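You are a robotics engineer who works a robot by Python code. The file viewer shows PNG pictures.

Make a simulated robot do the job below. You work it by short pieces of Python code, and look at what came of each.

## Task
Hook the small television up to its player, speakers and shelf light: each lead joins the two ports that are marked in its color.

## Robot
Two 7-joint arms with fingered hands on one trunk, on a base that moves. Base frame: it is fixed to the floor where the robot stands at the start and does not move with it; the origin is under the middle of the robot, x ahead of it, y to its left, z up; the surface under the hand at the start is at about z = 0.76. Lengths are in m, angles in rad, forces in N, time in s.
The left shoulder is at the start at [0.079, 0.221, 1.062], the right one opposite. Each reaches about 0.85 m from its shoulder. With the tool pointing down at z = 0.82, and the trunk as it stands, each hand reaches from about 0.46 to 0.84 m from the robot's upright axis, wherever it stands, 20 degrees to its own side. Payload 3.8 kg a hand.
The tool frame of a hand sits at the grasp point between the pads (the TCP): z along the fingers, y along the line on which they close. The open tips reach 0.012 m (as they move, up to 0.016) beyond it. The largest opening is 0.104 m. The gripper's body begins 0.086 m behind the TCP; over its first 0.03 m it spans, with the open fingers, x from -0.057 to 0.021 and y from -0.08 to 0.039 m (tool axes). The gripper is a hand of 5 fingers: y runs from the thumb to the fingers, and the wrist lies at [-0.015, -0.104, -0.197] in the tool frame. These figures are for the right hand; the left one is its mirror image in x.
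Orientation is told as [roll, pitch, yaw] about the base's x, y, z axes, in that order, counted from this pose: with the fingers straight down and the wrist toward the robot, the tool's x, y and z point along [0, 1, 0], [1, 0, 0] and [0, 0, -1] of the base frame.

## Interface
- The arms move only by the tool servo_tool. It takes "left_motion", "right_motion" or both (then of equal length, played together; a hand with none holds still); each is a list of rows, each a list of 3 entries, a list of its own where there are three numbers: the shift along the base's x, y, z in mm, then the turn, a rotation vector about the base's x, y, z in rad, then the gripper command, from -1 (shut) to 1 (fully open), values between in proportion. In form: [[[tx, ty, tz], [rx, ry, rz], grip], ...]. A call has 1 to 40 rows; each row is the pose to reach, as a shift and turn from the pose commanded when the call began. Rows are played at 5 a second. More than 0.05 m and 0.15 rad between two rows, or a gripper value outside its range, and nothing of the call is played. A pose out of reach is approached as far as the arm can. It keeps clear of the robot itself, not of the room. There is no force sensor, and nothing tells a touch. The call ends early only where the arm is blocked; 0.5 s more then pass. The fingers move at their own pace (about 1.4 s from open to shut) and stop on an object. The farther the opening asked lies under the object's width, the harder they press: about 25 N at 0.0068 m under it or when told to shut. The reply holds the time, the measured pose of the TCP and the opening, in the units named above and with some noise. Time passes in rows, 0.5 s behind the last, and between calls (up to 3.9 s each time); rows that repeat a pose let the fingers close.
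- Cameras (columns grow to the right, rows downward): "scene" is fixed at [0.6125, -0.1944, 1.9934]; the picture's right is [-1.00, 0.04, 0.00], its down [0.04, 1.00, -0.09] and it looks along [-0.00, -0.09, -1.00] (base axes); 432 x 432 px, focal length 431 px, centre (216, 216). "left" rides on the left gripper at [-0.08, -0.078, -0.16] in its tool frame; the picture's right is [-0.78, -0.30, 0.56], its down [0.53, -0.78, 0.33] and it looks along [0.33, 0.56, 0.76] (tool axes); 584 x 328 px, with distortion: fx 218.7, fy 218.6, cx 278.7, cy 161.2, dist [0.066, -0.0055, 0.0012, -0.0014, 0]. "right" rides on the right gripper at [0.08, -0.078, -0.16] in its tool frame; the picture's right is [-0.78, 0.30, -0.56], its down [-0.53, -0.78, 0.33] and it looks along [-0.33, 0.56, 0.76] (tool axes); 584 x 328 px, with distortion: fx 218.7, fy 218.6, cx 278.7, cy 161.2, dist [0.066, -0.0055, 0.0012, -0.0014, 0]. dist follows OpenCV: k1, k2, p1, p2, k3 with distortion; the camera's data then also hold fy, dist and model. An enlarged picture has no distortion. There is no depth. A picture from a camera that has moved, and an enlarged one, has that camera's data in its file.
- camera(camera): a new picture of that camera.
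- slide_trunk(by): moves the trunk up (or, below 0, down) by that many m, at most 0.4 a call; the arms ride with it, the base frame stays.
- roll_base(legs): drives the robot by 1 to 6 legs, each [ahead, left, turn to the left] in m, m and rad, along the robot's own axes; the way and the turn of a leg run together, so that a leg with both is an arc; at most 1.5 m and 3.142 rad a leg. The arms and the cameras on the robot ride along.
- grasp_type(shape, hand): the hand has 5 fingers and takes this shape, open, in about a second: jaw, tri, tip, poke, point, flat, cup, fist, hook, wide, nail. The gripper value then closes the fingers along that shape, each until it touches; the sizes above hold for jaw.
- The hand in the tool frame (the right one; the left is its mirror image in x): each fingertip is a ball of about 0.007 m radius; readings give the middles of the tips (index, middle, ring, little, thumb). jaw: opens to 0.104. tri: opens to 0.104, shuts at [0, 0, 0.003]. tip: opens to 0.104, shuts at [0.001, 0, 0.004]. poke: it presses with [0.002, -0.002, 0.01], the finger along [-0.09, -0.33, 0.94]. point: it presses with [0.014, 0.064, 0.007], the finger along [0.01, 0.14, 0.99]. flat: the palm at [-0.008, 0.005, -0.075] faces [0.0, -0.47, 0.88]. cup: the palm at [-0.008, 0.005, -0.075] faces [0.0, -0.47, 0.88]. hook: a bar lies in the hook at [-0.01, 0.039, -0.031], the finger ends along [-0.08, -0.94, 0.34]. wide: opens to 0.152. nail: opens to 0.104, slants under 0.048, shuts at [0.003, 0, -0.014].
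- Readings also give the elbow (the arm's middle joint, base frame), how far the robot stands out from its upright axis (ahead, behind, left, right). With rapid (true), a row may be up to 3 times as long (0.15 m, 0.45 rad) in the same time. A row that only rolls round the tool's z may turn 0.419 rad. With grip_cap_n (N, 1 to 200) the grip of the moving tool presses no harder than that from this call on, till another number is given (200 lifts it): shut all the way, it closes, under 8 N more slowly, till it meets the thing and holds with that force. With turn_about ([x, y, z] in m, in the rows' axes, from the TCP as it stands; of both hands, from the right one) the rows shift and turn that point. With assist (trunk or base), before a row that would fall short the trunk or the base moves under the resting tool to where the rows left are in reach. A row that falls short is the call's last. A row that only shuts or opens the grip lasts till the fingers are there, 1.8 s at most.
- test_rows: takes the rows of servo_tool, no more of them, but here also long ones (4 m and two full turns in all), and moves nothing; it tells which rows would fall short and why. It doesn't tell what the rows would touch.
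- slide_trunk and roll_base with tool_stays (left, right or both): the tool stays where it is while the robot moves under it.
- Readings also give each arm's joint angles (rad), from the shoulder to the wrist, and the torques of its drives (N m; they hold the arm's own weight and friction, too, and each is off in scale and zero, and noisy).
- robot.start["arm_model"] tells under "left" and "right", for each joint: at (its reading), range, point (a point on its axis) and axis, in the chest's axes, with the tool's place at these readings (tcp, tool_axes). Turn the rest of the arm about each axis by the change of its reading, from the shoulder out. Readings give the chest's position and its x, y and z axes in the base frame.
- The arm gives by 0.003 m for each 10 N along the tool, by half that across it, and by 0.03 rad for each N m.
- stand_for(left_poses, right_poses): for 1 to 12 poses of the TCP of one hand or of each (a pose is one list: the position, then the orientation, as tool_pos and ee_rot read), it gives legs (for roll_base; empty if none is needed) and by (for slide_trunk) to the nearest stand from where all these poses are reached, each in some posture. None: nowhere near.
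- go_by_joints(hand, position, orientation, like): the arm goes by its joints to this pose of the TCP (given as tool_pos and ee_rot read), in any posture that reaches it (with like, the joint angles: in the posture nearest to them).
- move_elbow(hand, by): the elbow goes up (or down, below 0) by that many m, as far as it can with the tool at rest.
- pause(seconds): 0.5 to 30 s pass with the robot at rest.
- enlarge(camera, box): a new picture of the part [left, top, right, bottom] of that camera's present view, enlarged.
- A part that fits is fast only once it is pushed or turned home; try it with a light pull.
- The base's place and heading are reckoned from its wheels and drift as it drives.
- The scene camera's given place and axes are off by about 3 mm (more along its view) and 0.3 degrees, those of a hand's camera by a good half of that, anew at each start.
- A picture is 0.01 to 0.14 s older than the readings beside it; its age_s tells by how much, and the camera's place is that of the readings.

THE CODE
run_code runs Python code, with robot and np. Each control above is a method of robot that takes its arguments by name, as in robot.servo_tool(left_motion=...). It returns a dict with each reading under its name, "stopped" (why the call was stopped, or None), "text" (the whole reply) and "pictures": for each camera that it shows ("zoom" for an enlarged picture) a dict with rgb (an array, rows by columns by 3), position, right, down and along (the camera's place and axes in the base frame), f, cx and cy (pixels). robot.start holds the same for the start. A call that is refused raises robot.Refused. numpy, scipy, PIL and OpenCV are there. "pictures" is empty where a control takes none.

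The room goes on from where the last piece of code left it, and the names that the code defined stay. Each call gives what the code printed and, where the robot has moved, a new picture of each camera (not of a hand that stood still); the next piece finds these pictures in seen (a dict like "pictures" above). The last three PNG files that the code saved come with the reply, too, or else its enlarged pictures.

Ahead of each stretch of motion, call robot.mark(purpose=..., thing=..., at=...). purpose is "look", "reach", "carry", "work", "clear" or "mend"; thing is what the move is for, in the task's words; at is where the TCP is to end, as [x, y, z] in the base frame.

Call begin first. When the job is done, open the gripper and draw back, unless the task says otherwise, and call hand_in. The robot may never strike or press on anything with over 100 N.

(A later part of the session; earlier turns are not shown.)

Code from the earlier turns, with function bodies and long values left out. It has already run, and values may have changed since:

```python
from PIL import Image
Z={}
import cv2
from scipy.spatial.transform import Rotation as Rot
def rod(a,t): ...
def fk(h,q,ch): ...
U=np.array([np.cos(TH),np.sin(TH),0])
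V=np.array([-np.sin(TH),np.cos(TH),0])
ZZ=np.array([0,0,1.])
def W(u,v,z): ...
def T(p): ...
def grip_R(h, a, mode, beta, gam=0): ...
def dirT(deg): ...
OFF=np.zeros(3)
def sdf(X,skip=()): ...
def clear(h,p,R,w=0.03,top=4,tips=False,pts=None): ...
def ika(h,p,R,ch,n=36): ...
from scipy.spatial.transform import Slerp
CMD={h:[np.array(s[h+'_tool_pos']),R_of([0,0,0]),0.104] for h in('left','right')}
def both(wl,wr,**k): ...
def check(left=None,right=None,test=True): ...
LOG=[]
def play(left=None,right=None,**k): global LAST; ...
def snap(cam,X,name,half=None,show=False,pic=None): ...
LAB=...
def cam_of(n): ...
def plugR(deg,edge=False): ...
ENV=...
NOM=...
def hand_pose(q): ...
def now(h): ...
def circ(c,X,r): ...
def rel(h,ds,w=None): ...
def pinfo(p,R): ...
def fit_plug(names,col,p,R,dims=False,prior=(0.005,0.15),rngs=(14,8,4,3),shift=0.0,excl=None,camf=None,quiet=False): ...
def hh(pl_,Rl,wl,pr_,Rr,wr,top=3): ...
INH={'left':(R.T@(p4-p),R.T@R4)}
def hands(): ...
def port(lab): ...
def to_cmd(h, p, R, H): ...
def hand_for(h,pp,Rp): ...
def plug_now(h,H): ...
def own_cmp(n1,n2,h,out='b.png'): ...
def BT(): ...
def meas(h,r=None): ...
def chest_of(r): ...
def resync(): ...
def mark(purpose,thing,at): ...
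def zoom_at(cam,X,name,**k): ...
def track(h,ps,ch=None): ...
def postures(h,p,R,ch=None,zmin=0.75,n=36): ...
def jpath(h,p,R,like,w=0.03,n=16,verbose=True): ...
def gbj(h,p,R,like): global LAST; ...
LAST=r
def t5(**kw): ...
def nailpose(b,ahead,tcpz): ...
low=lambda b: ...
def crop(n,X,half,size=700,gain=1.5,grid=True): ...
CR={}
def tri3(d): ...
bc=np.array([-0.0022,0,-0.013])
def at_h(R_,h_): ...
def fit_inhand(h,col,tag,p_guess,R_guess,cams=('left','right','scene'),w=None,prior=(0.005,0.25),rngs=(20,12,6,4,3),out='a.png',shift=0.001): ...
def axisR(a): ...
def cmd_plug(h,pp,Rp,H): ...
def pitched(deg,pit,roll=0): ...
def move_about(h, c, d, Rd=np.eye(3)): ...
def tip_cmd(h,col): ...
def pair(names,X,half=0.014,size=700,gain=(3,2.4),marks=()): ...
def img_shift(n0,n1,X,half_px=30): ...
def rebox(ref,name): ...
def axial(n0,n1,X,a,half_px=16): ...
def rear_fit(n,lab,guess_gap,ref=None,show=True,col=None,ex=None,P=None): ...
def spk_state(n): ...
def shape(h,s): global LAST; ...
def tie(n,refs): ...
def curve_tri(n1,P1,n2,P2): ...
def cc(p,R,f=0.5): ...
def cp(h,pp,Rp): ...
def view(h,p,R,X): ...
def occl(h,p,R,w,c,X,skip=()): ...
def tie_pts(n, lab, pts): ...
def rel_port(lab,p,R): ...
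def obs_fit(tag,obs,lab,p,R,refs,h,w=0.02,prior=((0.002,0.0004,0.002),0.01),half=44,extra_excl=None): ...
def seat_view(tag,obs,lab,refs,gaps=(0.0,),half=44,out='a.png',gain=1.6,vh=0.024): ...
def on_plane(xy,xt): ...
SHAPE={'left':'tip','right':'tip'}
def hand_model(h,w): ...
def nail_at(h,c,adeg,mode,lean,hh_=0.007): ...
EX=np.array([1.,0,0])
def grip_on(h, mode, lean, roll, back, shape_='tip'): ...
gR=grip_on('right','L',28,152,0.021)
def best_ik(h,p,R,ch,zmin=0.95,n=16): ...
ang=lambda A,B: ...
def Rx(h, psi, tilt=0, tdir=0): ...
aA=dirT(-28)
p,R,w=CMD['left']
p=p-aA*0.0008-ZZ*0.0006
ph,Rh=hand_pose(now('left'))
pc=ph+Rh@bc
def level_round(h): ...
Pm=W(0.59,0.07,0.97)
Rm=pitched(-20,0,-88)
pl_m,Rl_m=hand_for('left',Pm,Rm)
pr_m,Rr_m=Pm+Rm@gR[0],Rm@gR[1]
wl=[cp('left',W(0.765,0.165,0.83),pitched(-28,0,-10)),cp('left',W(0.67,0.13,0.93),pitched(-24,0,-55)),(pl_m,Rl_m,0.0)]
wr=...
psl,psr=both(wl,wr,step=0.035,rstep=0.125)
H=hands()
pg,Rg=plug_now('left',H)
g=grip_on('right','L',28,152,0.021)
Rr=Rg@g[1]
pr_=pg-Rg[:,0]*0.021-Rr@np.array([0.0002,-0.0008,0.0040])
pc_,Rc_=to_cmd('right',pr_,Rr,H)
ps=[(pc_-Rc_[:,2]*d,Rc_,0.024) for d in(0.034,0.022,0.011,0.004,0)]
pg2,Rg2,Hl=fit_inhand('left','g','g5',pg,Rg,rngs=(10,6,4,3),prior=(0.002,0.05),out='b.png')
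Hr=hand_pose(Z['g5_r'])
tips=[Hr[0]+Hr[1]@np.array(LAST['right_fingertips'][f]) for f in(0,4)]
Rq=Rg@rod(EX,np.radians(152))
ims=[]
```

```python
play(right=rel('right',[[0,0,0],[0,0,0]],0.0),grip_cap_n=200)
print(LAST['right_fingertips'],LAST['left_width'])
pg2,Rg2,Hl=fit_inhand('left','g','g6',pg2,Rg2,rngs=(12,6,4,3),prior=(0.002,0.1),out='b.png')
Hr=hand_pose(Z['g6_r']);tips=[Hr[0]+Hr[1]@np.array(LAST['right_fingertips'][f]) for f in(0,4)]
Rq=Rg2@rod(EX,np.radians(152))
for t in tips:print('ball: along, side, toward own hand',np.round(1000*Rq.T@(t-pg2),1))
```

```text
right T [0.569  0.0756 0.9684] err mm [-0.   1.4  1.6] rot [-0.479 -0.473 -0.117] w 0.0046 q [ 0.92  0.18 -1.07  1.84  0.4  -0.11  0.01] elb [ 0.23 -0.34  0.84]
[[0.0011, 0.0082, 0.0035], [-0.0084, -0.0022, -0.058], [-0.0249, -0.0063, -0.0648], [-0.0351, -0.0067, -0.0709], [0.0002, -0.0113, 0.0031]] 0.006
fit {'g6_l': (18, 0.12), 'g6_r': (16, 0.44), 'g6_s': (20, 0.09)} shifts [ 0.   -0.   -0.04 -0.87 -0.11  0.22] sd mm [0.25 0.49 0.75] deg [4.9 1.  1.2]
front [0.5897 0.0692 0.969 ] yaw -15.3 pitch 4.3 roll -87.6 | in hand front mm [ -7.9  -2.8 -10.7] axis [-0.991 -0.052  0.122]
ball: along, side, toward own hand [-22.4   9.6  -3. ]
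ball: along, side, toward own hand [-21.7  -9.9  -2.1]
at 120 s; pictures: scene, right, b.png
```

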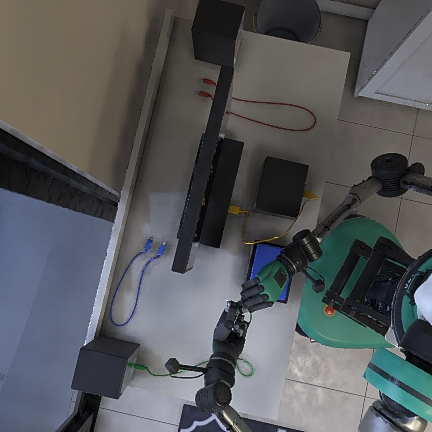

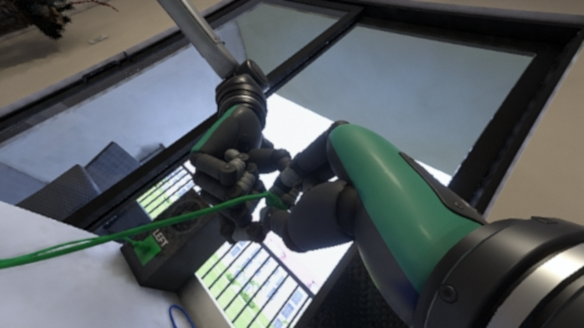

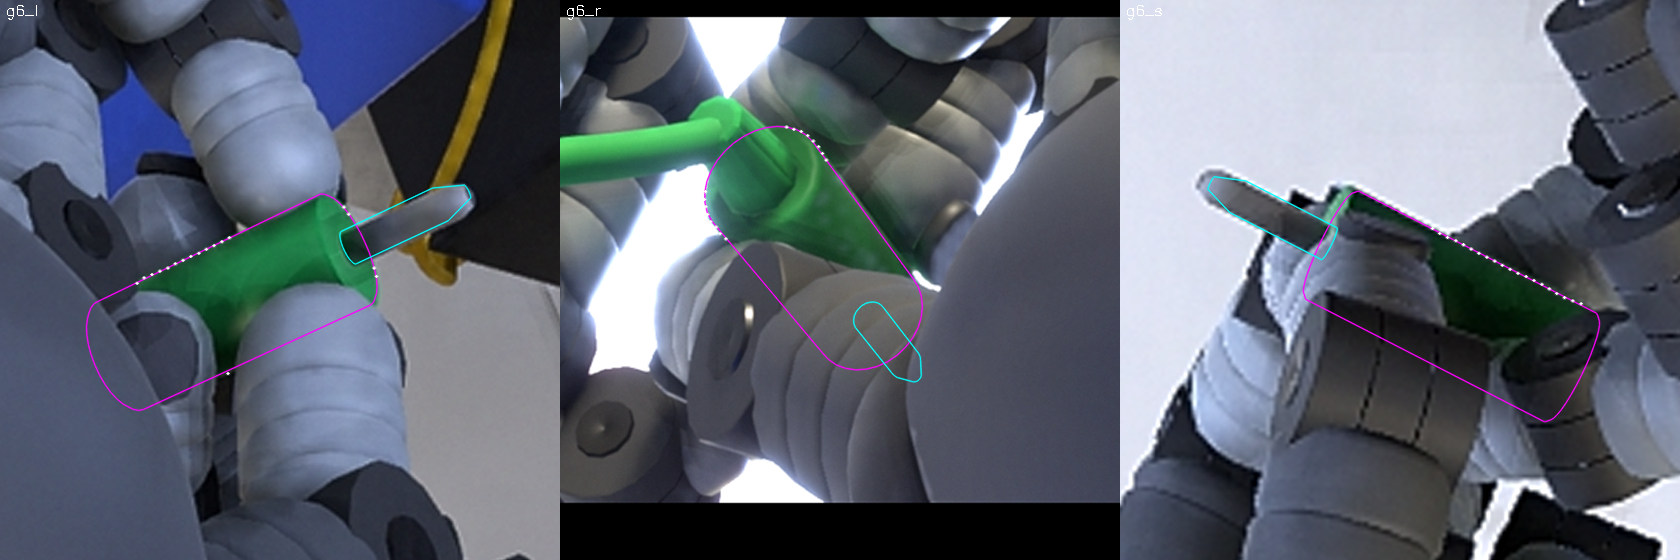

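```python
def wait(s):
    global LAST
    r=robot.pause(seconds=s);LAST=r;LOG.append({a:b for a,b in r.items() if a!='pictures'});return r
wait(1.0);print(LAST['right_width'],LAST['right_fingertips'],LAST['left_width'])
pg3,Rg3,Hl=fit_inhand('left','g','g7',pg2,Rg2,rngs=(8,6,4,3),prior=(0.002,0.1),out='b.png')
Hr=hand_pose(Z['g7_r']);tips=[Hr[0]+Hr[1]@np.array(LAST['right_fingertips'][f]) for f in(0,4)]
Rq=Rg3@rod(EX,np.radians(152))
for t in tips:print('ball: along, side, toward own hand',np.round(1000*Rq.T@(t-pg3),1))
own_cmp('g6_r','g7_r','right','a.png')
```

```text
0.0045 [[0.0011, 0.0082, 0.0035], [-0.0084, -0.0022, -0.058], [-0.0249, -0.0051, -0.0656], [-0.0377, -0.0052, -0.0696], [0.0002, -0.0113, 0.0031]] 0.006
fit {'g7_l': (20, 0.11), 'g7_r': (15, 0.3), 'g7_s': (21, 0.08)} shifts [-0.    0.    0.43 -1.01  0.06 -0.13] sd mm [0.28 0.49 0.73] deg [5.  0.9 1.2]
front [0.5899 0.0696 0.9686] yaw -15.0 pitch 3.0 roll -86.2 | in hand front mm [ -8.   -3.1 -11.3] axis [-0.993 -0.028  0.118]
ball: along, side, toward own hand [-22.9   9.4  -2.7]
ball: along, side, toward own hand [-21.8 -10.   -1.3]
at 121 s; pictures: scene, b.png, a.png
```

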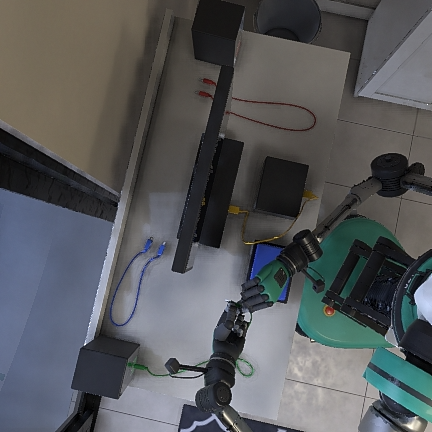

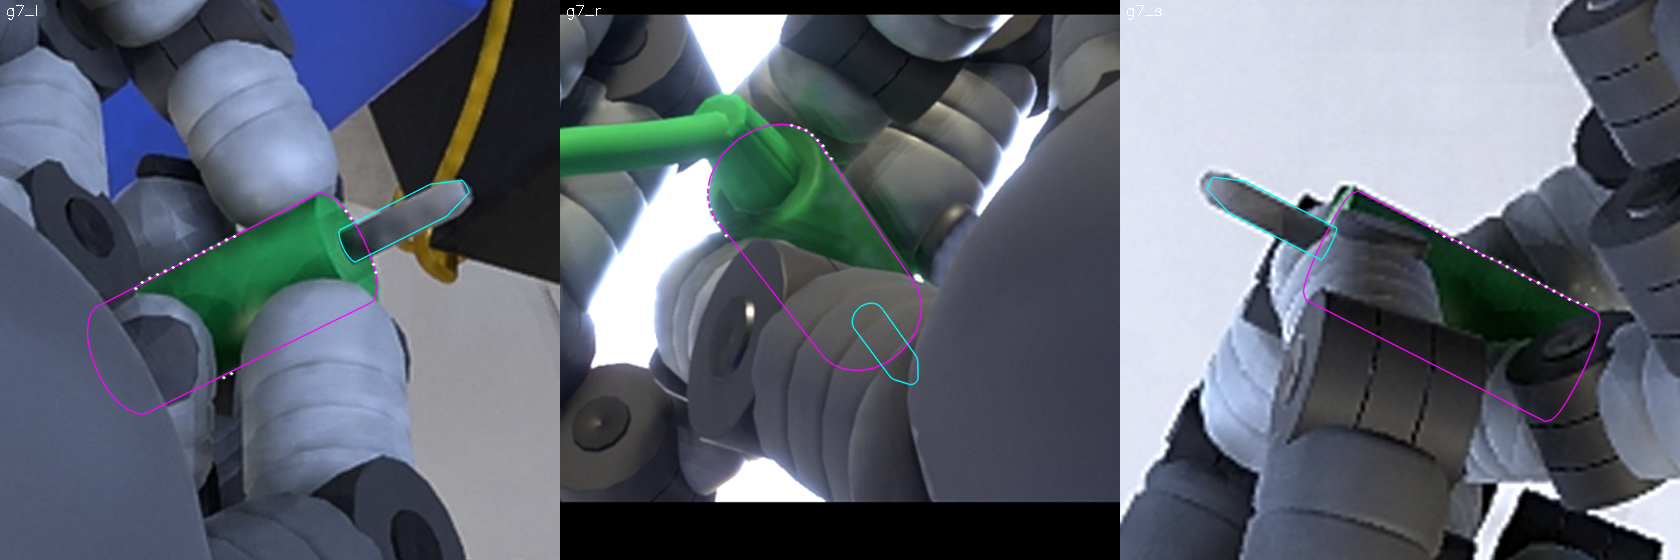

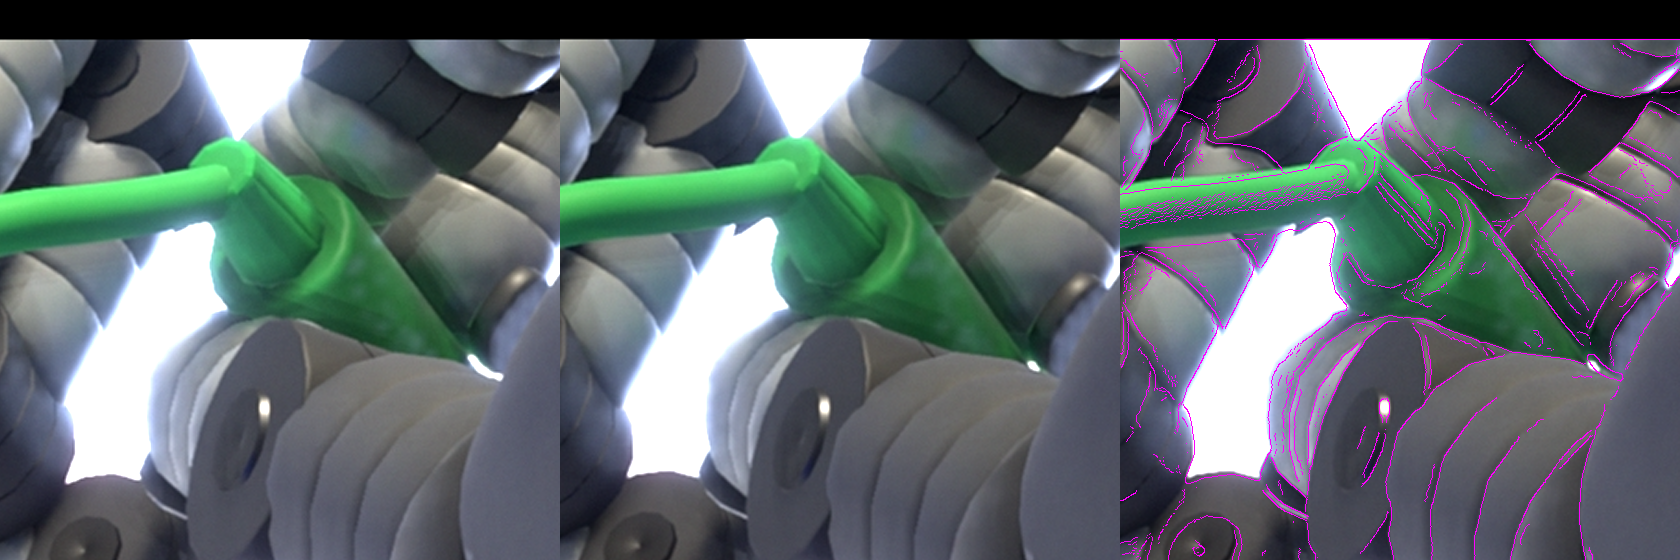

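```python
INH['right']=(Hr[1].T@(pg3-Hr[0]),Hr[1].T@Rq);level_round('right');print(np.round(1000*INH['right'][0],1),np.round(INH['right'][1],3))
Pp,ap=port('tvg');lv=np.cross(ZZ,ap);yw=LAB['tvg']['yaw'];ch=chest_of(LAST)
pf,Rf=hand_for('right',Pp,plugR(yw));print('seat',clear('right',pf,Rf,0.012))
def envocc(c,X):
    P=np.array([X+(c-X)*t for t in np.linspace(0.04,1,60)]);d=sdf(P);return min((round(1000*v.min()),k) for k,v in d.items() if k not in('tv','table','tvbase','base'))
print(list(ENV))
for u,v,z,a,lean,roll in[(0.55,0.11,0.94,0,14,-85),(0.55,0.11,0.94,15,14,-85),(0.56,0.10,0.92,0,30,-80),(0.58,0.09,0.91,0,35,-80),(0.58,0.08,0.90,5,40,-75),(0.57,0.10,0.92,-10,40,-80)]:
    R_=grip_R('left',dirT(a),'I',lean,roll);p_=W(u,v,z);c=p_+R_@NOM['left'][0];b=best_ik('left',p_,R_,ch)
    print((u,v,z,a,lean,roll),view('left',p_,R_,Pp),'occl R',occl('right',pf-ap*0.014,Rf,0.012,c,Pp),occl('right',pf,Rf,0.012,c,Pp+lv*0.006),'own',occl('left',p_,R_,0.024,c,Pp,('cam',)),envocc(c,Pp),'marg',b and round(b[0],2),clear('left',p_,R_,0.024,1))
```

```text
[-19.5  -2.   13.2] [[-0.853 -0.024 -0.522]
 [-0.028  1.     0.   ]
 [ 0.522  0.015 -0.853]]
seat [(5, 'tvbase', 'ttip'), (8, 'lens', 'palm'), (17, 'light', 'index'), (38, 'table', 'index')]
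['table', 'rim', 'tvbase', 'screen', 'light', 'lens', 'player', 'Lspk', 'Rspk', 'cab']
(0.55, 0.11, 0.94, 0, 14, -85) (array([342., 161.]), np.float64(0.443), array([0.589, 0.277, 1.033])) occl R (np.float64(28.6), 'itip') (np.float64(15.0), 'itip') own (np.float64(46.5), 'thumb') (60, 'screen') marg 0.26 [(86, 'lens', 'index')]
(0.55, 0.11, 0.94, 15, 14, -85) (array([318., 177.]), np.float64(0.454), array([0.544, 0.282, 1.033])) occl R (np.float64(27.1), 'itip') (np.float64(14.3), 'itip') own (np.float64(32.2), 'thumb') (66, 'lens') marg 0.08 [(85, 'lens', 'index')]
(0.56, 0.1, 0.92, 0, 30, -80) (array([317., 194.]), np.float64(0.435), array([0.549, 0.262, 1.028])) occl R (np.float64(27.2), 'itip') (np.float64(14.4), 'itip') own (np.float64(25.6), 'ttip') (67, 'lens') marg 0.07 [(71, 'lens', 'index')]
(0.58, 0.09, 0.91, 0, 35, -80) (array([300., 203.]), np.float64(0.419), array([0.554, 0.251, 1.018])) occl R (np.float64(27.2), 'itip') (np.float64(14.4), 'itip') own (np.float64(11.2), 'ttip') (67, 'lens') marg 0.07 [(62, 'lens', 'ring')]
(0.58, 0.08, 0.9, 5, 40, -75) (array([288., 221.]), np.float64(0.405), array([0.526, 0.224, 1.02 ])) occl R (np.float64(25.6), 'ring') (np.float64(13.8), 'itip') own (np.float64(-2.4), 'ttip') (57, 'lens') marg None [(44, 'lens', 'little')]
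(0.57, 0.1, 0.92, -10, 40, -80) (array([310., 195.]), np.float64(0.433), array([0.556, 0.263, 1.027])) occl R (np.float64(27.5), 'itip') (np.float64(14.5), 'itip') own (np.float64(21.0), 'ttip') (67, 'screen') marg 0.09 [(73, 'lens', 'index')]
at 121 s; pictures: none, as the robot has not moved
```

```python
print(ENV['light'],ENV['lens'],ENV['tvbase'])
Py,ay=port('tvy')
ENV['yplug']=(T(Py)[0]-0.040,T(Py)[0],T(Py)[1]-0.01,T(Py)[1]+0.011,0.793,0.805)
for roll in(0,10,15,20,25,30):
    o=[]
    for back,up in((0,0),(0.016,0),(0.022,0.015)):
        pf,Rf=hand_for('right',Pp-ap*back+ZZ*up,pitched(yw,0,roll));o.append([x for x in clear('right',pf,Rf,0.012,6) if x[1]!='tvbase'][:2])
    b=best_ik('right',pf,Rf,ch,0.9);print(roll,o,b and round(b[0],2))
```

```text
(0.433, 0.553, -0.094, 0.056, 0, 0.836) (0.441, 0.545, -0.086, 0.048, 0, 0.858) (0.6315, 0.757, -0.35, -0.052, 0, 0.835)
0 [[(8, 'lens', 'palm'), (17, 'light', 'index')], [(-4, 'lens', 'palm'), (5, 'light', 'index')], [(2, 'lens', 'index'), (10, 'light', 'index')]] 0.83
10 [[(9, 'lens', 'palm'), (19, 'light', 'index')], [(-2, 'lens', 'palm'), (7, 'light', 'index')], [(4, 'lens', 'index'), (13, 'light', 'index')]] 0.83
15 [[(10, 'lens', 'palm'), (16, 'yplug', 'thumb')], [(-1, 'lens', 'index'), (9, 'light', 'index')], [(5, 'lens', 'index'), (14, 'light', 'index')]] 0.84
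20 [[(9, 'player', 'cam'), (11, 'yplug', 'thumb')], [(0, 'lens', 'index'), (9, 'light', 'index')], [(6, 'lens', 'index'), (16, 'light', 'index')]] 0.85
25 [[(-1, 'player', 'cam'), (8, 'yplug', 'thumb')], [(-1, 'player', 'cam'), (2, 'lens', 'index')], [(7, 'lens', 'index'), (15, 'player', 'cam')]] 0.87
30 [[(-12, 'player', 'cam'), (4, 'yplug', 'thumb')], [(-11, 'player', 'cam'), (5, 'lens', 'index')], [(5, 'player', 'cam'), (8, 'lens', 'index')]] 0.88
at 121 s; pictures: none, as the robot has not moved
```

```python
p,R,w=CMD['left']
mark('clear','green plug (handed over)',p-R[:,2]*0.045)
play(left=[(p,R,0.024)]+[(p-R[:,2]*d,R,0.024) for d in(0.008,0.022,0.038,0.045)])
print(LAST['right_width'],LAST['right_fingertips'])
H=hands();pg,Rg=plug_now('right',H)
pg,Rg,Hr=fit_inhand('right','g','g8',pg,Rg,rngs=(16,10,6,4,3),prior=(0.003,0.15));level_round('right')
```

```text
left T [0.5873 0.1033 0.9675] err mm [ 0.9 -0.  -0.9] rot [0.303 0.465 0.393] w 0.0241 q [ 0.98  1.61 -0.7   1.83  2.45 -1.26  1.82] elb [0.3  0.44 1.07]
0.0 [[0.0015, 0.0018, 0.0039], [-0.009, -0.0032, -0.0516], [-0.0249, -0.0073, -0.0586], [-0.0368, -0.0076, -0.0647], [-0.0057, -0.0036, 0.003]]
fit {'g8_l': (24, 1.22), 'g8_r': (32, 0.94), 'g8_s': (28, 0.69)} shifts [-2.21 -1.96  0.   -0.   -0.14  0.26] sd mm [0.64 0.32 0.35] deg [7.1 0.7 0.7]
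front [0.5896 0.0668 0.9687] yaw -15.5 pitch -6.6 roll 61.7 | in hand front mm [-20.5  -3.7  10.4] axis [-0.802 -0.183  0.568]
at 124 s; pictures: scene, right, left, a.png
```

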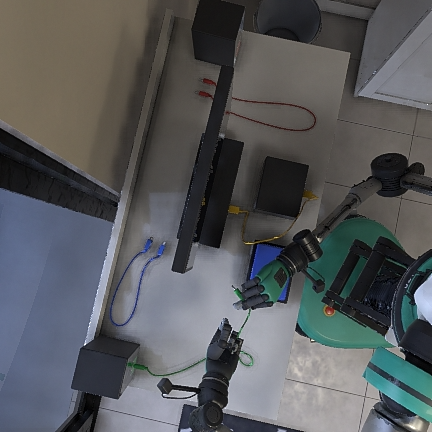

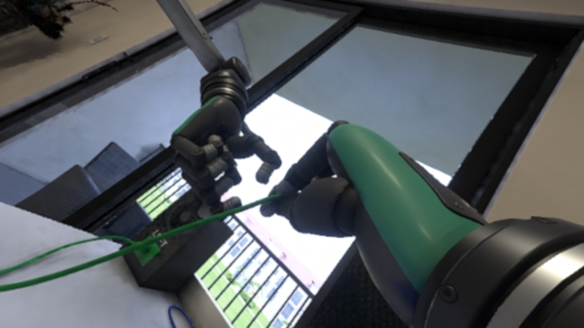

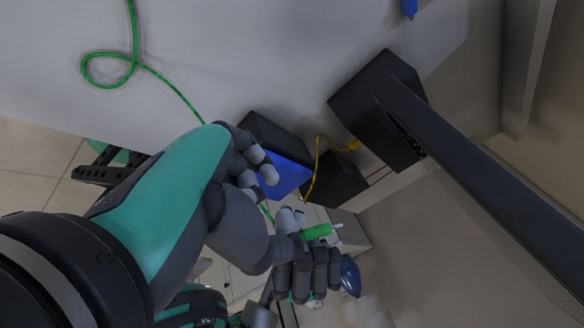

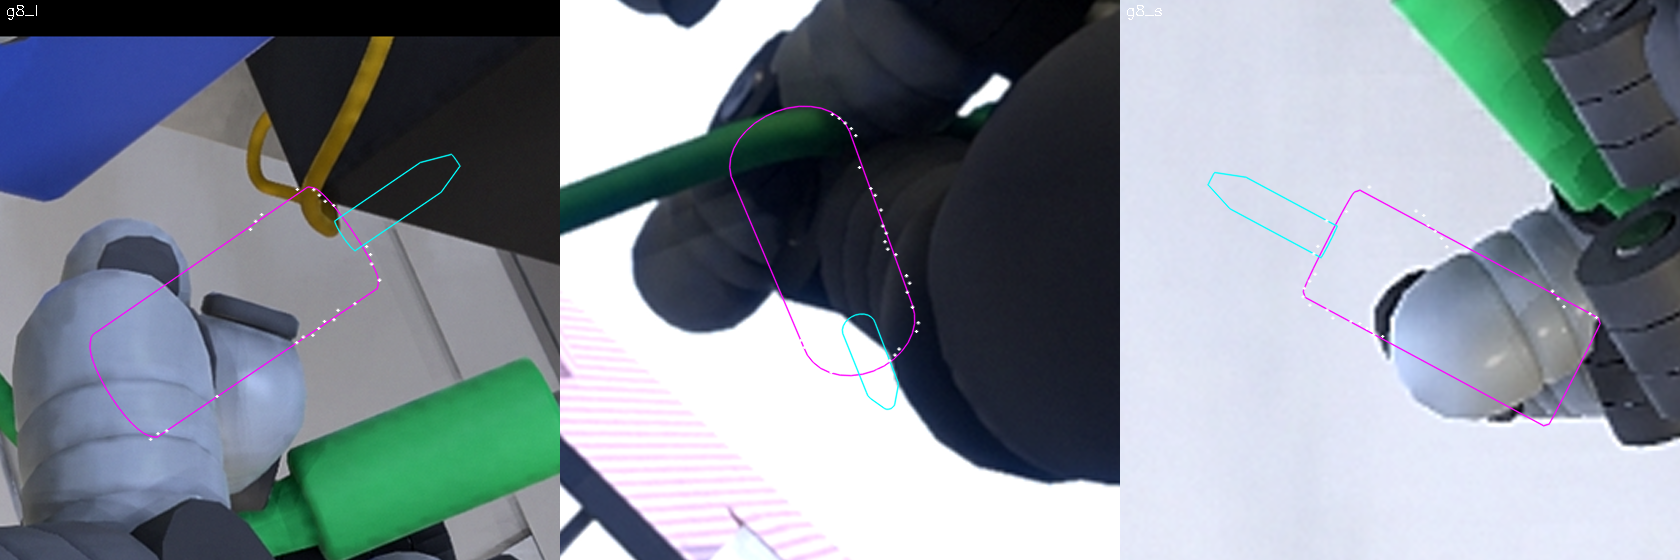

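```python
Xp=Hr[0]+Hr[1]@np.array([-0.02,-0.003,-0.012])
for n,half in(('left',40),('right',70),('scene',24)):snap(n,Xp,'g9_'+n[0],half=half)
Image.fromarray(np.concatenate([crop(n,Xp,0.05,size=620,gain=1.5)[0] for n in('g9_l','g9_r','g9_s')],1)).save('a.png')
SHAPE['left']='nail'
for lean in(9,14):
  for roll in(15,0,-15,-30,-45):
    g=grip_on('left','I',lean,roll,0.020,'nail');Rp=plugR(yw);o=[];mm=[]
    for back in(0,0.016):
        p_,R_=Pp-ap*back+Rp@g[0],Rp@g[1];b=best_ik('left',p_,R_,ch,0.9,24);mm.append(b and (round(b[0],2),round(b[2][2],2)))
        o.append(clear('left',p_,R_,0.008,3,pts=fk('left',b[1],ch)[2] if b else None))
    print(lean,roll,mm,o)
```

```text
9 15 [(np.float64(0.16), np.float64(1.1)), (np.float64(0.11), np.float64(1.11))] [[(-6, 'screen', 'cam'), (3, 'tvbase', 'index'), (7, 'light', 'little')], [(-8, 'light', 'little'), (-2, 'lens', 'little'), (10, 'screen', 'cam')]]
9 0 [(np.float64(0.09), np.float64(1.15)), (np.float64(0.05), np.float64(1.16))] [[(-7, 'screen', 'cam'), (3, 'tvbase', 'index'), (5, 'lens', 'little')], [(-9, 'lens', 'little'), (-8, 'light', 'little'), (9, 'screen', 'cam')]]
9 -15 [(np.float64(0.07), np.float64(1.18)), (np.float64(0.02), np.float64(1.19))] [[(-8, 'screen', 'cam'), (3, 'tvbase', 'index'), (4, 'light', 'little')], [(-11, 'lens', 'palm'), (-9, 'light', 'little'), (8, 'screen', 'cam')]]
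9 -30 [(np.float64(0.1), np.float64(0.96)), (np.float64(0.05), np.float64(0.96))] [[(-10, 'screen', 'cam'), (1, 'light', 'little'), (3, 'tvbase', 'index')], [(-12, 'light', 'little'), (-11, 'lens', 'palm'), (6, 'screen', 'cam')]]
9 -45 [(np.float64(0.22), np.float64(0.9)), (np.float64(0.17), np.float64(0.9))] [[(-11, 'screen', 'cam'), (-2, 'light', 'palm'), (3, 'tvbase', 'index')], [(-15, 'light', 'palm'), (-12, 'lens', 'palm'), (5, 'screen', 'cam')]]
14 15 [(np.float64(0.07), np.float64(1.11)), (np.float64(0.02), np.float64(1.12))] [[(2, 'lens', 'little'), (2, 'light', 'little'), (4, 'tvbase', 'itip')], [(-11, 'light', 'little'), (-5, 'lens', 'little'), (10, 'yplug', 'thumb')]]
14 0 [None, None] [[(-1, 'lens', 'palm'), (1, 'light', 'little'), (4, 'tvbase', 'itip')], [(-15, 'lens', 'palm'), (-11, 'light', 'little'), (18, 'yplug', 'thumb')]]
14 -15 [None, None] [[(-1, 'lens', 'palm'), (-1, 'light', 'little'), (4, 'tvbase', 'itip')], [(-17, 'lens', 'palm'), (-14, 'light', 'little'), (20, 'tvbase', 'itip')]]
14 -30 [(np.float64(0.05), np.float64(0.91)), (np.float64(0.04), np.float64(0.91))] [[(-5, 'light', 'little'), (-2, 'lens', 'palm'), (4, 'tvbase', 'itip')], [(-17, 'lens', 'palm'), (-16, 'light', 'little'), (19, 'table', 'index')]]
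14 -45 [(np.float64(0.13), np.float64(0.9)), None] [[(-8, 'light', 'palm'), (-3, 'lens', 'palm'), (4, 'screen', 'cam')], [(-20, 'light', 'little'), (-19, 'lens', 'palm'), (12, 'table', 'index')]]
at 125 s; pictures: a.png
```

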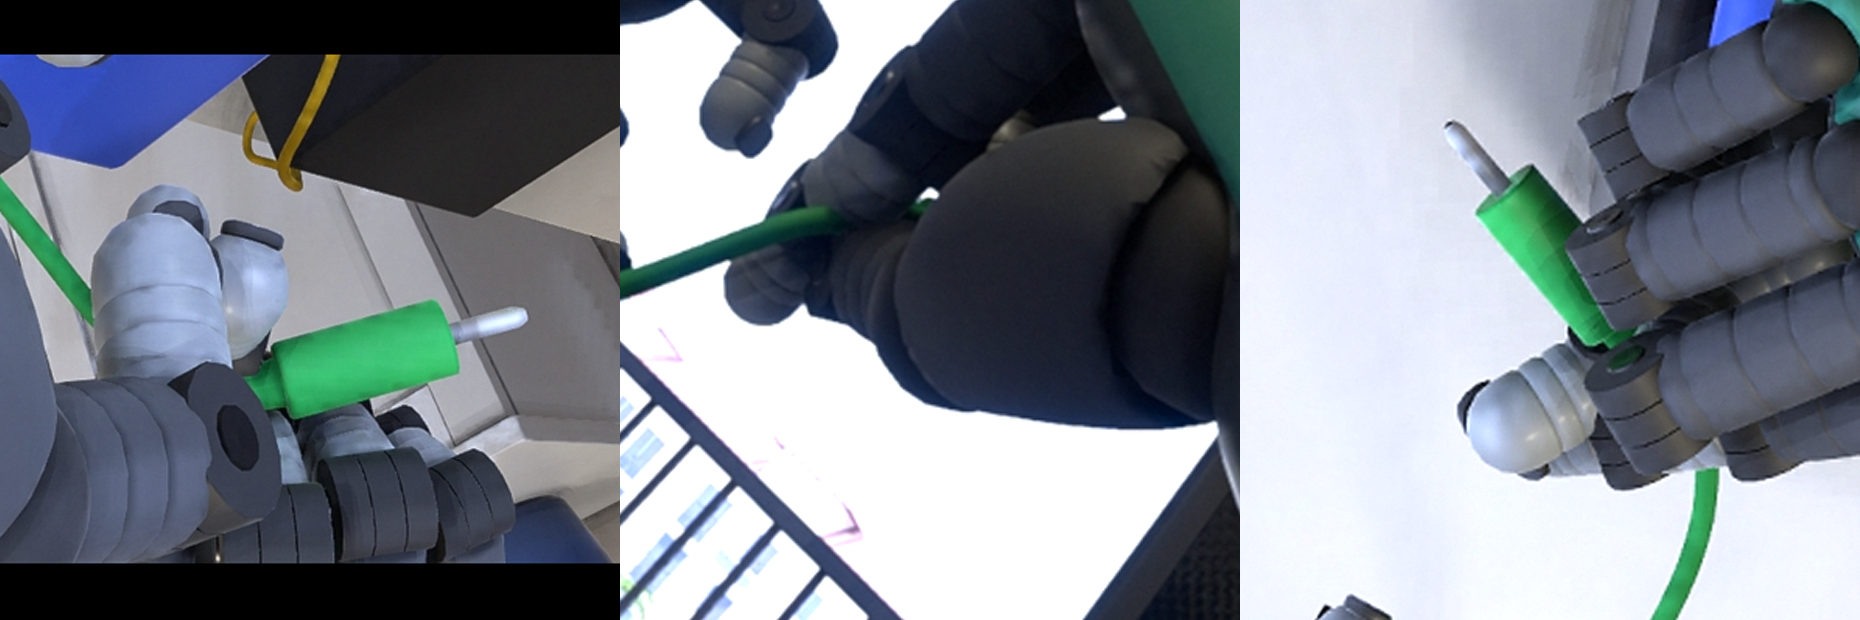

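```python
CR['g9_l']=crop('g9_l',Xp,0.05,size=620);CR['g9_s']=crop('g9_s',Xp,0.05,size=620)
tipA,e=tri3({'g9_l':(527,315),'g9_s':(208,122)});fr,e2=tri3({'g9_l':(448,335),'g9_s':(267,190)});print(e,e2)
a0=(tipA-fr)/np.linalg.norm(tipA-fr)
p,R,D=fit_plug(['g9_l','g9_s'],'g',fr,axisR(a0),shift=[0.001,0.001],rngs=(14,8,4,3),prior=(0.003,0.2))
print(pinfo(p,R));INH['right']=(Hr[1].T@(p-Hr[0]),Hr[1].T@R);level_round('right');print(np.round(1000*INH['right'][0],1),np.round(INH['right'][1][:,0],2))
SHAPE['right']='nail'
for u,v,a in[(0.67,0.17,-15),(0.66,0.15,0),(0.66,0.13,20),(0.65,0.12,40),(0.66,0.19,0),(0.66,0.13,-15),(0.66,0.13,-35)]:
    p_,R_=nail_at('right',W(u,v,0),a,'L',22);b=best_ik('right',p_,R_,ch,0.97,24)
    print((u,v,a),b and (round(b[0],2),np.round(T(b[2]),2)),[x for x in clear('right',p_,R_,0.022,3,pts=fk('right',b[1],ch)[2] if b else None) if x[1]!='table'])
SHAPE['right']='tip'
postures('right',*CMD['right'][:2],n=16)
```

```text
[0.2, 0.2] [0.4, 0.4]
fit {'g9_l': (78, 0.16), 'g9_s': (39, 0.05)} shifts [-0.42 -0.54  0.19 -0.68] sd mm [0.69 0.75 0.74] deg [9.6 0.3 0.3]
front [0.5851 0.0366 0.9865] yaw -37.7 pitch 4.1 roll -5.2
[-42.5  -1.3 -17.1] [-0.97 -0.18  0.18]
(0.67, 0.17, -15) None [(53, 'lens', 'wrist'), (61, 'light', 'cam')]
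(0.66, 0.15, 0) None [(9, 'lens', 'cam'), (27, 'light', 'cam')]
(0.66, 0.13, 20) None [(-11, 'screen', 'wrist'), (10, 'lens', 'cam')]
(0.65, 0.12, 40) None [(-41, 'screen', 'wrist'), (39, 'tvbase', 'cam')]
(0.66, 0.19, 0) None [(42, 'lens', 'cam'), (47, 'light', 'cam')]
(0.66, 0.13, -15) None [(22, 'lens', 'cam'), (33, 'light', 'cam')]
(0.66, 0.13, -35) None [(39, 'lens', 'wrist'), (50, 'light', 'wrist')]
0.68 [ 1.55  0.32 -1.67  1.84 -1.14 -0.51  2.08] [ 0.3  -0.4   0.99]
0.68 [ 1.55  0.32 -1.67  1.84  2.01  0.51 -1.06] [ 0.3  -0.4   0.99]
0.68 [ 1.21  0.3  -1.34  1.84 -1.05 -0.24  1.71] [ 0.27 -0.38  0.9 ]
0.68 [ 1.21  0.3  -1.34  1.84  2.09  0.24 -1.43] [ 0.27 -0.38  0.9 ]
0.58 [ 0.9   0.18 -1.05  1.84  0.5  -0.11 -0.11] [ 0.23 -0.34  0.84]
0.38 [ 0.64 -0.02 -0.81  1.84  1.13 -0.35 -1.01] [ 0.19 -0.27  0.8 ]
0.38 [ 0.64 -0.02 -0.81  1.84 -2.01  0.35  2.13] [ 0.19 -0.27  0.8 ]
0.14 [ 0.42 -0.27 -0.62  1.84  1.11 -0.62 -1.29] [ 0.15 -0.19  0.79]
0.14 [ 0.42 -0.27 -0.62  1.84 -2.03  0.62  1.85] [ 0.15 -0.19  0.79]
0.12 [ 2.4  -0.16 -2.45  1.84 -0.76 -1.24  2.73] [ 0.31 -0.27  1.2 ]
0.12 [ 2.4  -0.16 -2.45  1.84  2.38  1.24 -0.41] [ 0.31 -0.27  1.2 ]
0.33 [ 2.17  0.07 -2.24  1.84 -0.93 -1.02  2.51] [ 0.32 -0.34  1.15]
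0.33 [ 2.17  0.07 -2.24  1.84  2.22  1.02 -0.63] [ 0.32 -0.34  1.15]
0.59 [ 1.88  0.24 -1.98  1.84 -1.06 -0.77  2.31] [ 0.32 -0.38  1.07]
0.59 [ 1.88  0.24 -1.98  1.84  2.09  0.77 -0.84] [ 0.32 -0.38  1.07]
at 125 s; pictures: none, as the robot has not moved
```

```python
def pick_map(h,cands,lean=22,zmin=0.9):
    old=SHAPE[h];SHAPE[h]='nail'
    for u,v,a in cands:
        p_,R_=nail_at(h,W(u,v,0),a,'L',lean);sol=[x for x in ika(h,p_,R_,ch,24) if x[1][5]<0 and x[2][2]>zmin]
        if not sol:print(h,(u,v,a),None,len(ika(h,p_,R_,ch,24)));continue
        b=max(sol,key=lambda x:min(x[0],0.4)+x[2][2]);print(h,(u,v,a),round(b[0],2),np.round(T(b[2]),2),np.round(b[1],2),[x for x in clear(h,p_,R_,0.022,3,pts=fk(h,b[1],ch)[2]) if x[1]!='table'][:2])
    SHAPE[h]=old
pick_map('right',[(0.62,0.14,0),(0.62,0.12,-20),(0.64,0.10,-30),(0.64,0.13,-10),(0.62,0.10,20),(0.61,0.08,35),(0.65,0.07,-10),(0.66,0.06,-30),(0.58,0.17,0)])
pick_map('left',[(0.66,0.12,-20),(0.66,0.10,0),(0.65,0.08,-30),(0.68,0.12,10)])
for lean in(16,28):
  for roll in(0,-15,15):
    g=grip_on('left','L',lean,roll,0.0195,'nail');Rp=plugR(yw);o=[];mm=[]
    for back in((0.016,) if lean==16 else (0,0.006)):
        p_,R_=Pp-ap*back+Rp@g[0],Rp@g[1];b=best_ik('left',p_,R_,ch,0.95,24);mm.append(b and (round(b[0],2),round(b[2][2],2)))
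        o.append(clear('left',p_,R_,0.008,3,pts=fk('left',b[1],ch)[2] if b else None))
    print('left L',lean,roll,mm,o)
```

```text
right (0.62, 0.14, 0) None 0
right (0.62, 0.12, -20) 0.07 [ 0.34 -0.22  1.02] [ 1.68 -0.33 -1.8   0.99  1.27 -0.65 -0.15] [(15, 'lens', 'wrist'), (24, 'light', 'wrist')]
right (0.64, 0.1, -30) 0.06 [ 0.34 -0.22  1.02] [ 1.66 -0.34 -1.78  0.95  1.12 -0.71  0.05] [(19, 'lens', 'wrist'), (28, 'light', 'wrist')]
right (0.64, 0.13, -10) None 0
right (0.62, 0.1, 20) 0.0 [ 0.34 -0.2   0.99] [ 1.55 -0.4  -1.54  0.58  1.93 -0.96 -1.61] [(4, 'lens', 'cam'), (26, 'light', 'cam')]
right (0.61, 0.08, 35) None 0
right (0.65, 0.07, -10) 0.14 [ 0.35 -0.24  1.03] [ 1.74 -0.26 -1.9   0.89  1.83 -0.56 -0.76] [(4, 'lens', 'cam'), (26, 'light', 'cam')]
right (0.66, 0.06, -30) 0.15 [ 0.34 -0.24  1.01] [ 1.65 -0.25 -1.75  0.96  1.16 -0.69 -0.06] [(4, 'lens', 'cam'), (22, 'screen', 'palm')]
right (0.58, 0.17, 0) 0.01 [ 0.33 -0.2   0.99] [ 1.53 -0.39 -1.62  0.92  1.41 -0.73 -0.72] [(24, 'lens', 'cam'), (34, 'light', 'cam')]
left (0.66, 0.12, -20) 0.53 [0.38 0.39 1.06] [ 1.88  1.28 -1.99  1.6   2.33 -0.83 -1.84] [(71, 'light', 'index'), (75, 'screen', 'palm')]
left (0.66, 0.1, 0) 0.44 [0.39 0.38 1.12] [-0.69  2.01  0.43  1.79  2.43 -0.36 -1.51] [(56, 'screen', 'ring'), (64, 'light', 'palm')]
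left (0.65, 0.08, -30) 0.48 [0.4  0.37 1.06] [ 1.89  1.17 -2.    1.57  2.38 -0.89 -1.94] [(40, 'screen', 'little'), (46, 'light', 'index')]
left (0.68, 0.12, 10) 0.47 [0.38 0.38 1.12] [-0.68  1.99  0.42  1.78  2.2  -0.3  -1.18] [(69, 'screen', 'mid'), (92, 'light', 'palm')]
left L 16 0 [(np.float64(0.66), np.float64(1.0))] [[(-1, 'tvbase', 'ring'), (12, 'yplug', 'index'), (21, 'light', 'thumb')]]
left L 16 -15 [(np.float64(0.64), np.float64(0.98))] [[(-2, 'tvbase', 'ring'), (17, 'light', 'thumb'), (21, 'lens', 'palm')]]
left L 16 15 [(np.float64(0.74), np.float64(1.01))] [[(-2, 'tvbase', 'little'), (2, 'yplug', 'index'), (23, 'lens', 'thumb')]]
left L 28 0 [(np.float64(0.59), np.float64(1.0)), (np.float64(0.57), np.float64(1.0))] [[(-8, 'tvbase', 'ring'), (10, 'yplug', 'index'), (19, 'lens', 'palm')], [(-4, 'tvbase', 'ring'), (10, 'yplug', 'index'), (14, 'lens', 'palm')]]
left L 28 -15 [(np.float64(0.57), np.float64(0.98)), (np.float64(0.55), np.float64(0.99))] [[(-8, 'tvbase', 'ring'), (-3, 'lens', 'cam'), (19, 'light', 'cam')], [(-3, 'lens', 'cam'), (-3, 'tvbase', 'ring'), (14, 'light', 'thumb')]]
left L 28 15 [(np.float64(0.66), np.float64(1.01)), (np.float64(0.64), np.float64(0.95))] [[(-10, 'tvbase', 'ring'), (2, 'yplug', 'index'), (23, 'lens', 'palm')], [(-4, 'tvbase', 'ring'), (2, 'yplug', 'index'), (18, 'lens', 'thumb')]]
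at 125 s; pictures: none, as the robot has not moved
```

```python
_sdf0=sdf
TVc=np.array([0.6385,-0.166]);
def sdf(X,skip=()):
    o=_sdf0(X,skip);P=np.stack([X@U,X@V,X[:,2]],1)+OFF
    P2=P.copy();P2[:,0]-=(P[:,1]+0.166)*0.0262
    for k,lo,hi in(('tvbase',(0.6385,-0.35,0),(0.757,-0.052,0.835)),):
        lo=np.array(lo);hi=np.array(hi);q=np.maximum(lo-P2,P2-hi);o[k]=np.linalg.norm(np.maximum(q,0),axis=1)+np.minimum(q.max(1),0)
    return o
for n in('left','right'):q=now(n);q['tools']={h:meas(h) for h in('left','right')};Z['g9_'+n]=q
snap('scene',W(0.56,0.17,0.87),'g9_sc',half=62)
Image.fromarray(np.concatenate([cv2.resize(Z['g9_left']['rgb'],None,fx=2,fy=2,interpolation=cv2.INTER_CUBIC),cv2.resize(Z['g9_right']['rgb'],None,fx=2,fy=2,interpolation=cv2.INTER_CUBIC)],0)).save('a.png')
Image.fromarray(cv2.resize(Z['g9_sc']['rgb'],None,fx=2,fy=2,interpolation=cv2.INTER_CUBIC)).save('b.png')
pgA,RgA=plug_now('right',{'right':Hr})
SHAPE['left']='nail';SHAPE['right']='tip'
Rl0=axisR(RgA[:,0])
for roll in(-60,-75,-90,-105,-120,-135):
  for lean in(20,26):
    g=grip_on('left','L',lean,roll,0.019,'nail');p_,R_=pgA+Rl0@g[0],Rl0@g[1];sol=[x for x in ika('left',p_,R_,ch,24) if x[2][2]>0.9];b=max(sol,key=lambda x:x[0]) if sol else None
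    print(roll,lean,hh(p_,R_,0.020,*Hr,-0.002,2),hh(p_,R_,0.008,*Hr,-0.002,1),b and (round(b[0],2),np.round(T(b[2]),2),np.round(b[1],1)),clear('left',p_,R_,0.02,1))
```

```text
-60 20 [(('index', 'ring'), -12), (('itip', 'ring'), -11)] [(('index', 'ring'), -13)] (np.float64(0.6), array([0.37, 0.39, 1.02]), array([ 1.3,  1.3, -1.1,  1.6,  0. ,  1.4,  1.2])) [(78, 'screen', 'little')]
-60 26 [(('index', 'ring'), -12), (('itip', 'ring'), -11)] [(('index', 'ring'), -13)] (np.float64(0.69), array([0.35, 0.41, 1.01]), array([ 1.1,  1.3, -1. ,  1.6,  0.1,  1.3,  1.1])) [(83, 'screen', 'little')]
-75 20 [(('itip', 'ring'), -8), (('index', 'ring'), -8)] [(('index', 'ring'), -8)] (np.float64(0.56), array([0.36, 0.38, 0.96]), array([ 0.8,  1.1, -0.7,  1.5,  0.1,  1.5,  1.3])) [(76, 'screen', 'little')]
-75 26 [(('itip', 'ring'), -8), (('index', 'ring'), -8)] [(('index', 'ring'), -9)] (np.float64(0.65), array([0.35, 0.39, 0.95]), array([ 0.7,  1.1, -0.6,  1.6,  0.1,  1.4,  1.2])) [(82, 'screen', 'little')]
-90 20 [(('itip', 'ring'), -4), (('index', 'ring'), -2)] [(('index', 'ring'), -3)] (np.float64(0.54), array([0.35, 0.35, 0.9 ]), array([ 0.6,  0.9, -0.4,  1.5,  0.1,  1.5,  1.4])) [(67, 'table', 'wrist')]
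-90 26 [(('itip', 'ring'), -4), (('index', 'ring'), -2)] [(('index', 'ring'), -3)] (np.float64(0.6), array([0.35, 0.38, 0.94]), array([ 0.7,  1.1, -0.7,  1.6,  0.3,  1.4,  1.1])) [(66, 'table', 'wrist')]
-105 20 [(('itip', 'ring'), 1), (('thumb', 'thumb'), 2)] [(('thumb', 'thumb'), -1)] (np.float64(0.45), array([0.37, 0.36, 0.93]), array([ 0.9,  1. , -0.9,  1.5,  0.5,  1.6,  1.2])) [(24, 'table', 'wrist')]
-105 26 [(('thumb', 'thumb'), 0), (('itip', 'ring'), 1)] [(('thumb', 'thumb'), -2)] (np.float64(0.53), array([0.36, 0.37, 0.94]), array([ 0.8,  1.1, -0.9,  1.6,  0.6,  1.5,  1.1])) [(24, 'table', 'wrist')]
-120 20 [(('thumb', 'thumb'), 0), (('mid', 'ttip'), 4)] [(('thumb', 'thumb'), -2)] (np.float64(0.37), array([0.37, 0.35, 0.93]), array([ 0.9,  1. , -1.1,  1.5,  0.8,  1.6,  1.1])) [(-9, 'table', 'wrist')]
-120 26 [(('thumb', 'thumb'), -1), (('mid', 'ttip'), 0)] [(('thumb', 'thumb'), -3)] (np.float64(0.44), array([0.36, 0.36, 0.93]), array([ 0.8,  1.1, -1.1,  1.6,  0.8,  1.6,  1. ])) [(-8, 'table', 'wrist')]
-135 20 [(('thumb', 'thumb'), -2), (('mid', 'ttip'), 4)] [(('thumb', 'thumb'), -3)] (np.float64(0.26), array([0.38, 0.34, 0.92]), array([ 1. ,  1. , -1.3,  1.6,  1. ,  1.7,  1. ])) [(-30, 'table', 'wrist')]
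-135 26 [(('thumb', 'thumb'), -4), (('mid', 'ttip'), 0)] [(('thumb', 'thumb'), -5)] (np.float64(0.33), array([0.38, 0.35, 0.93]), array([ 0.9,  1. , -1.3,  1.7,  1.1,  1.7,  0.9])) [(-28, 'table', 'wrist')]
at 125 s; pictures: a.png, b.png
```

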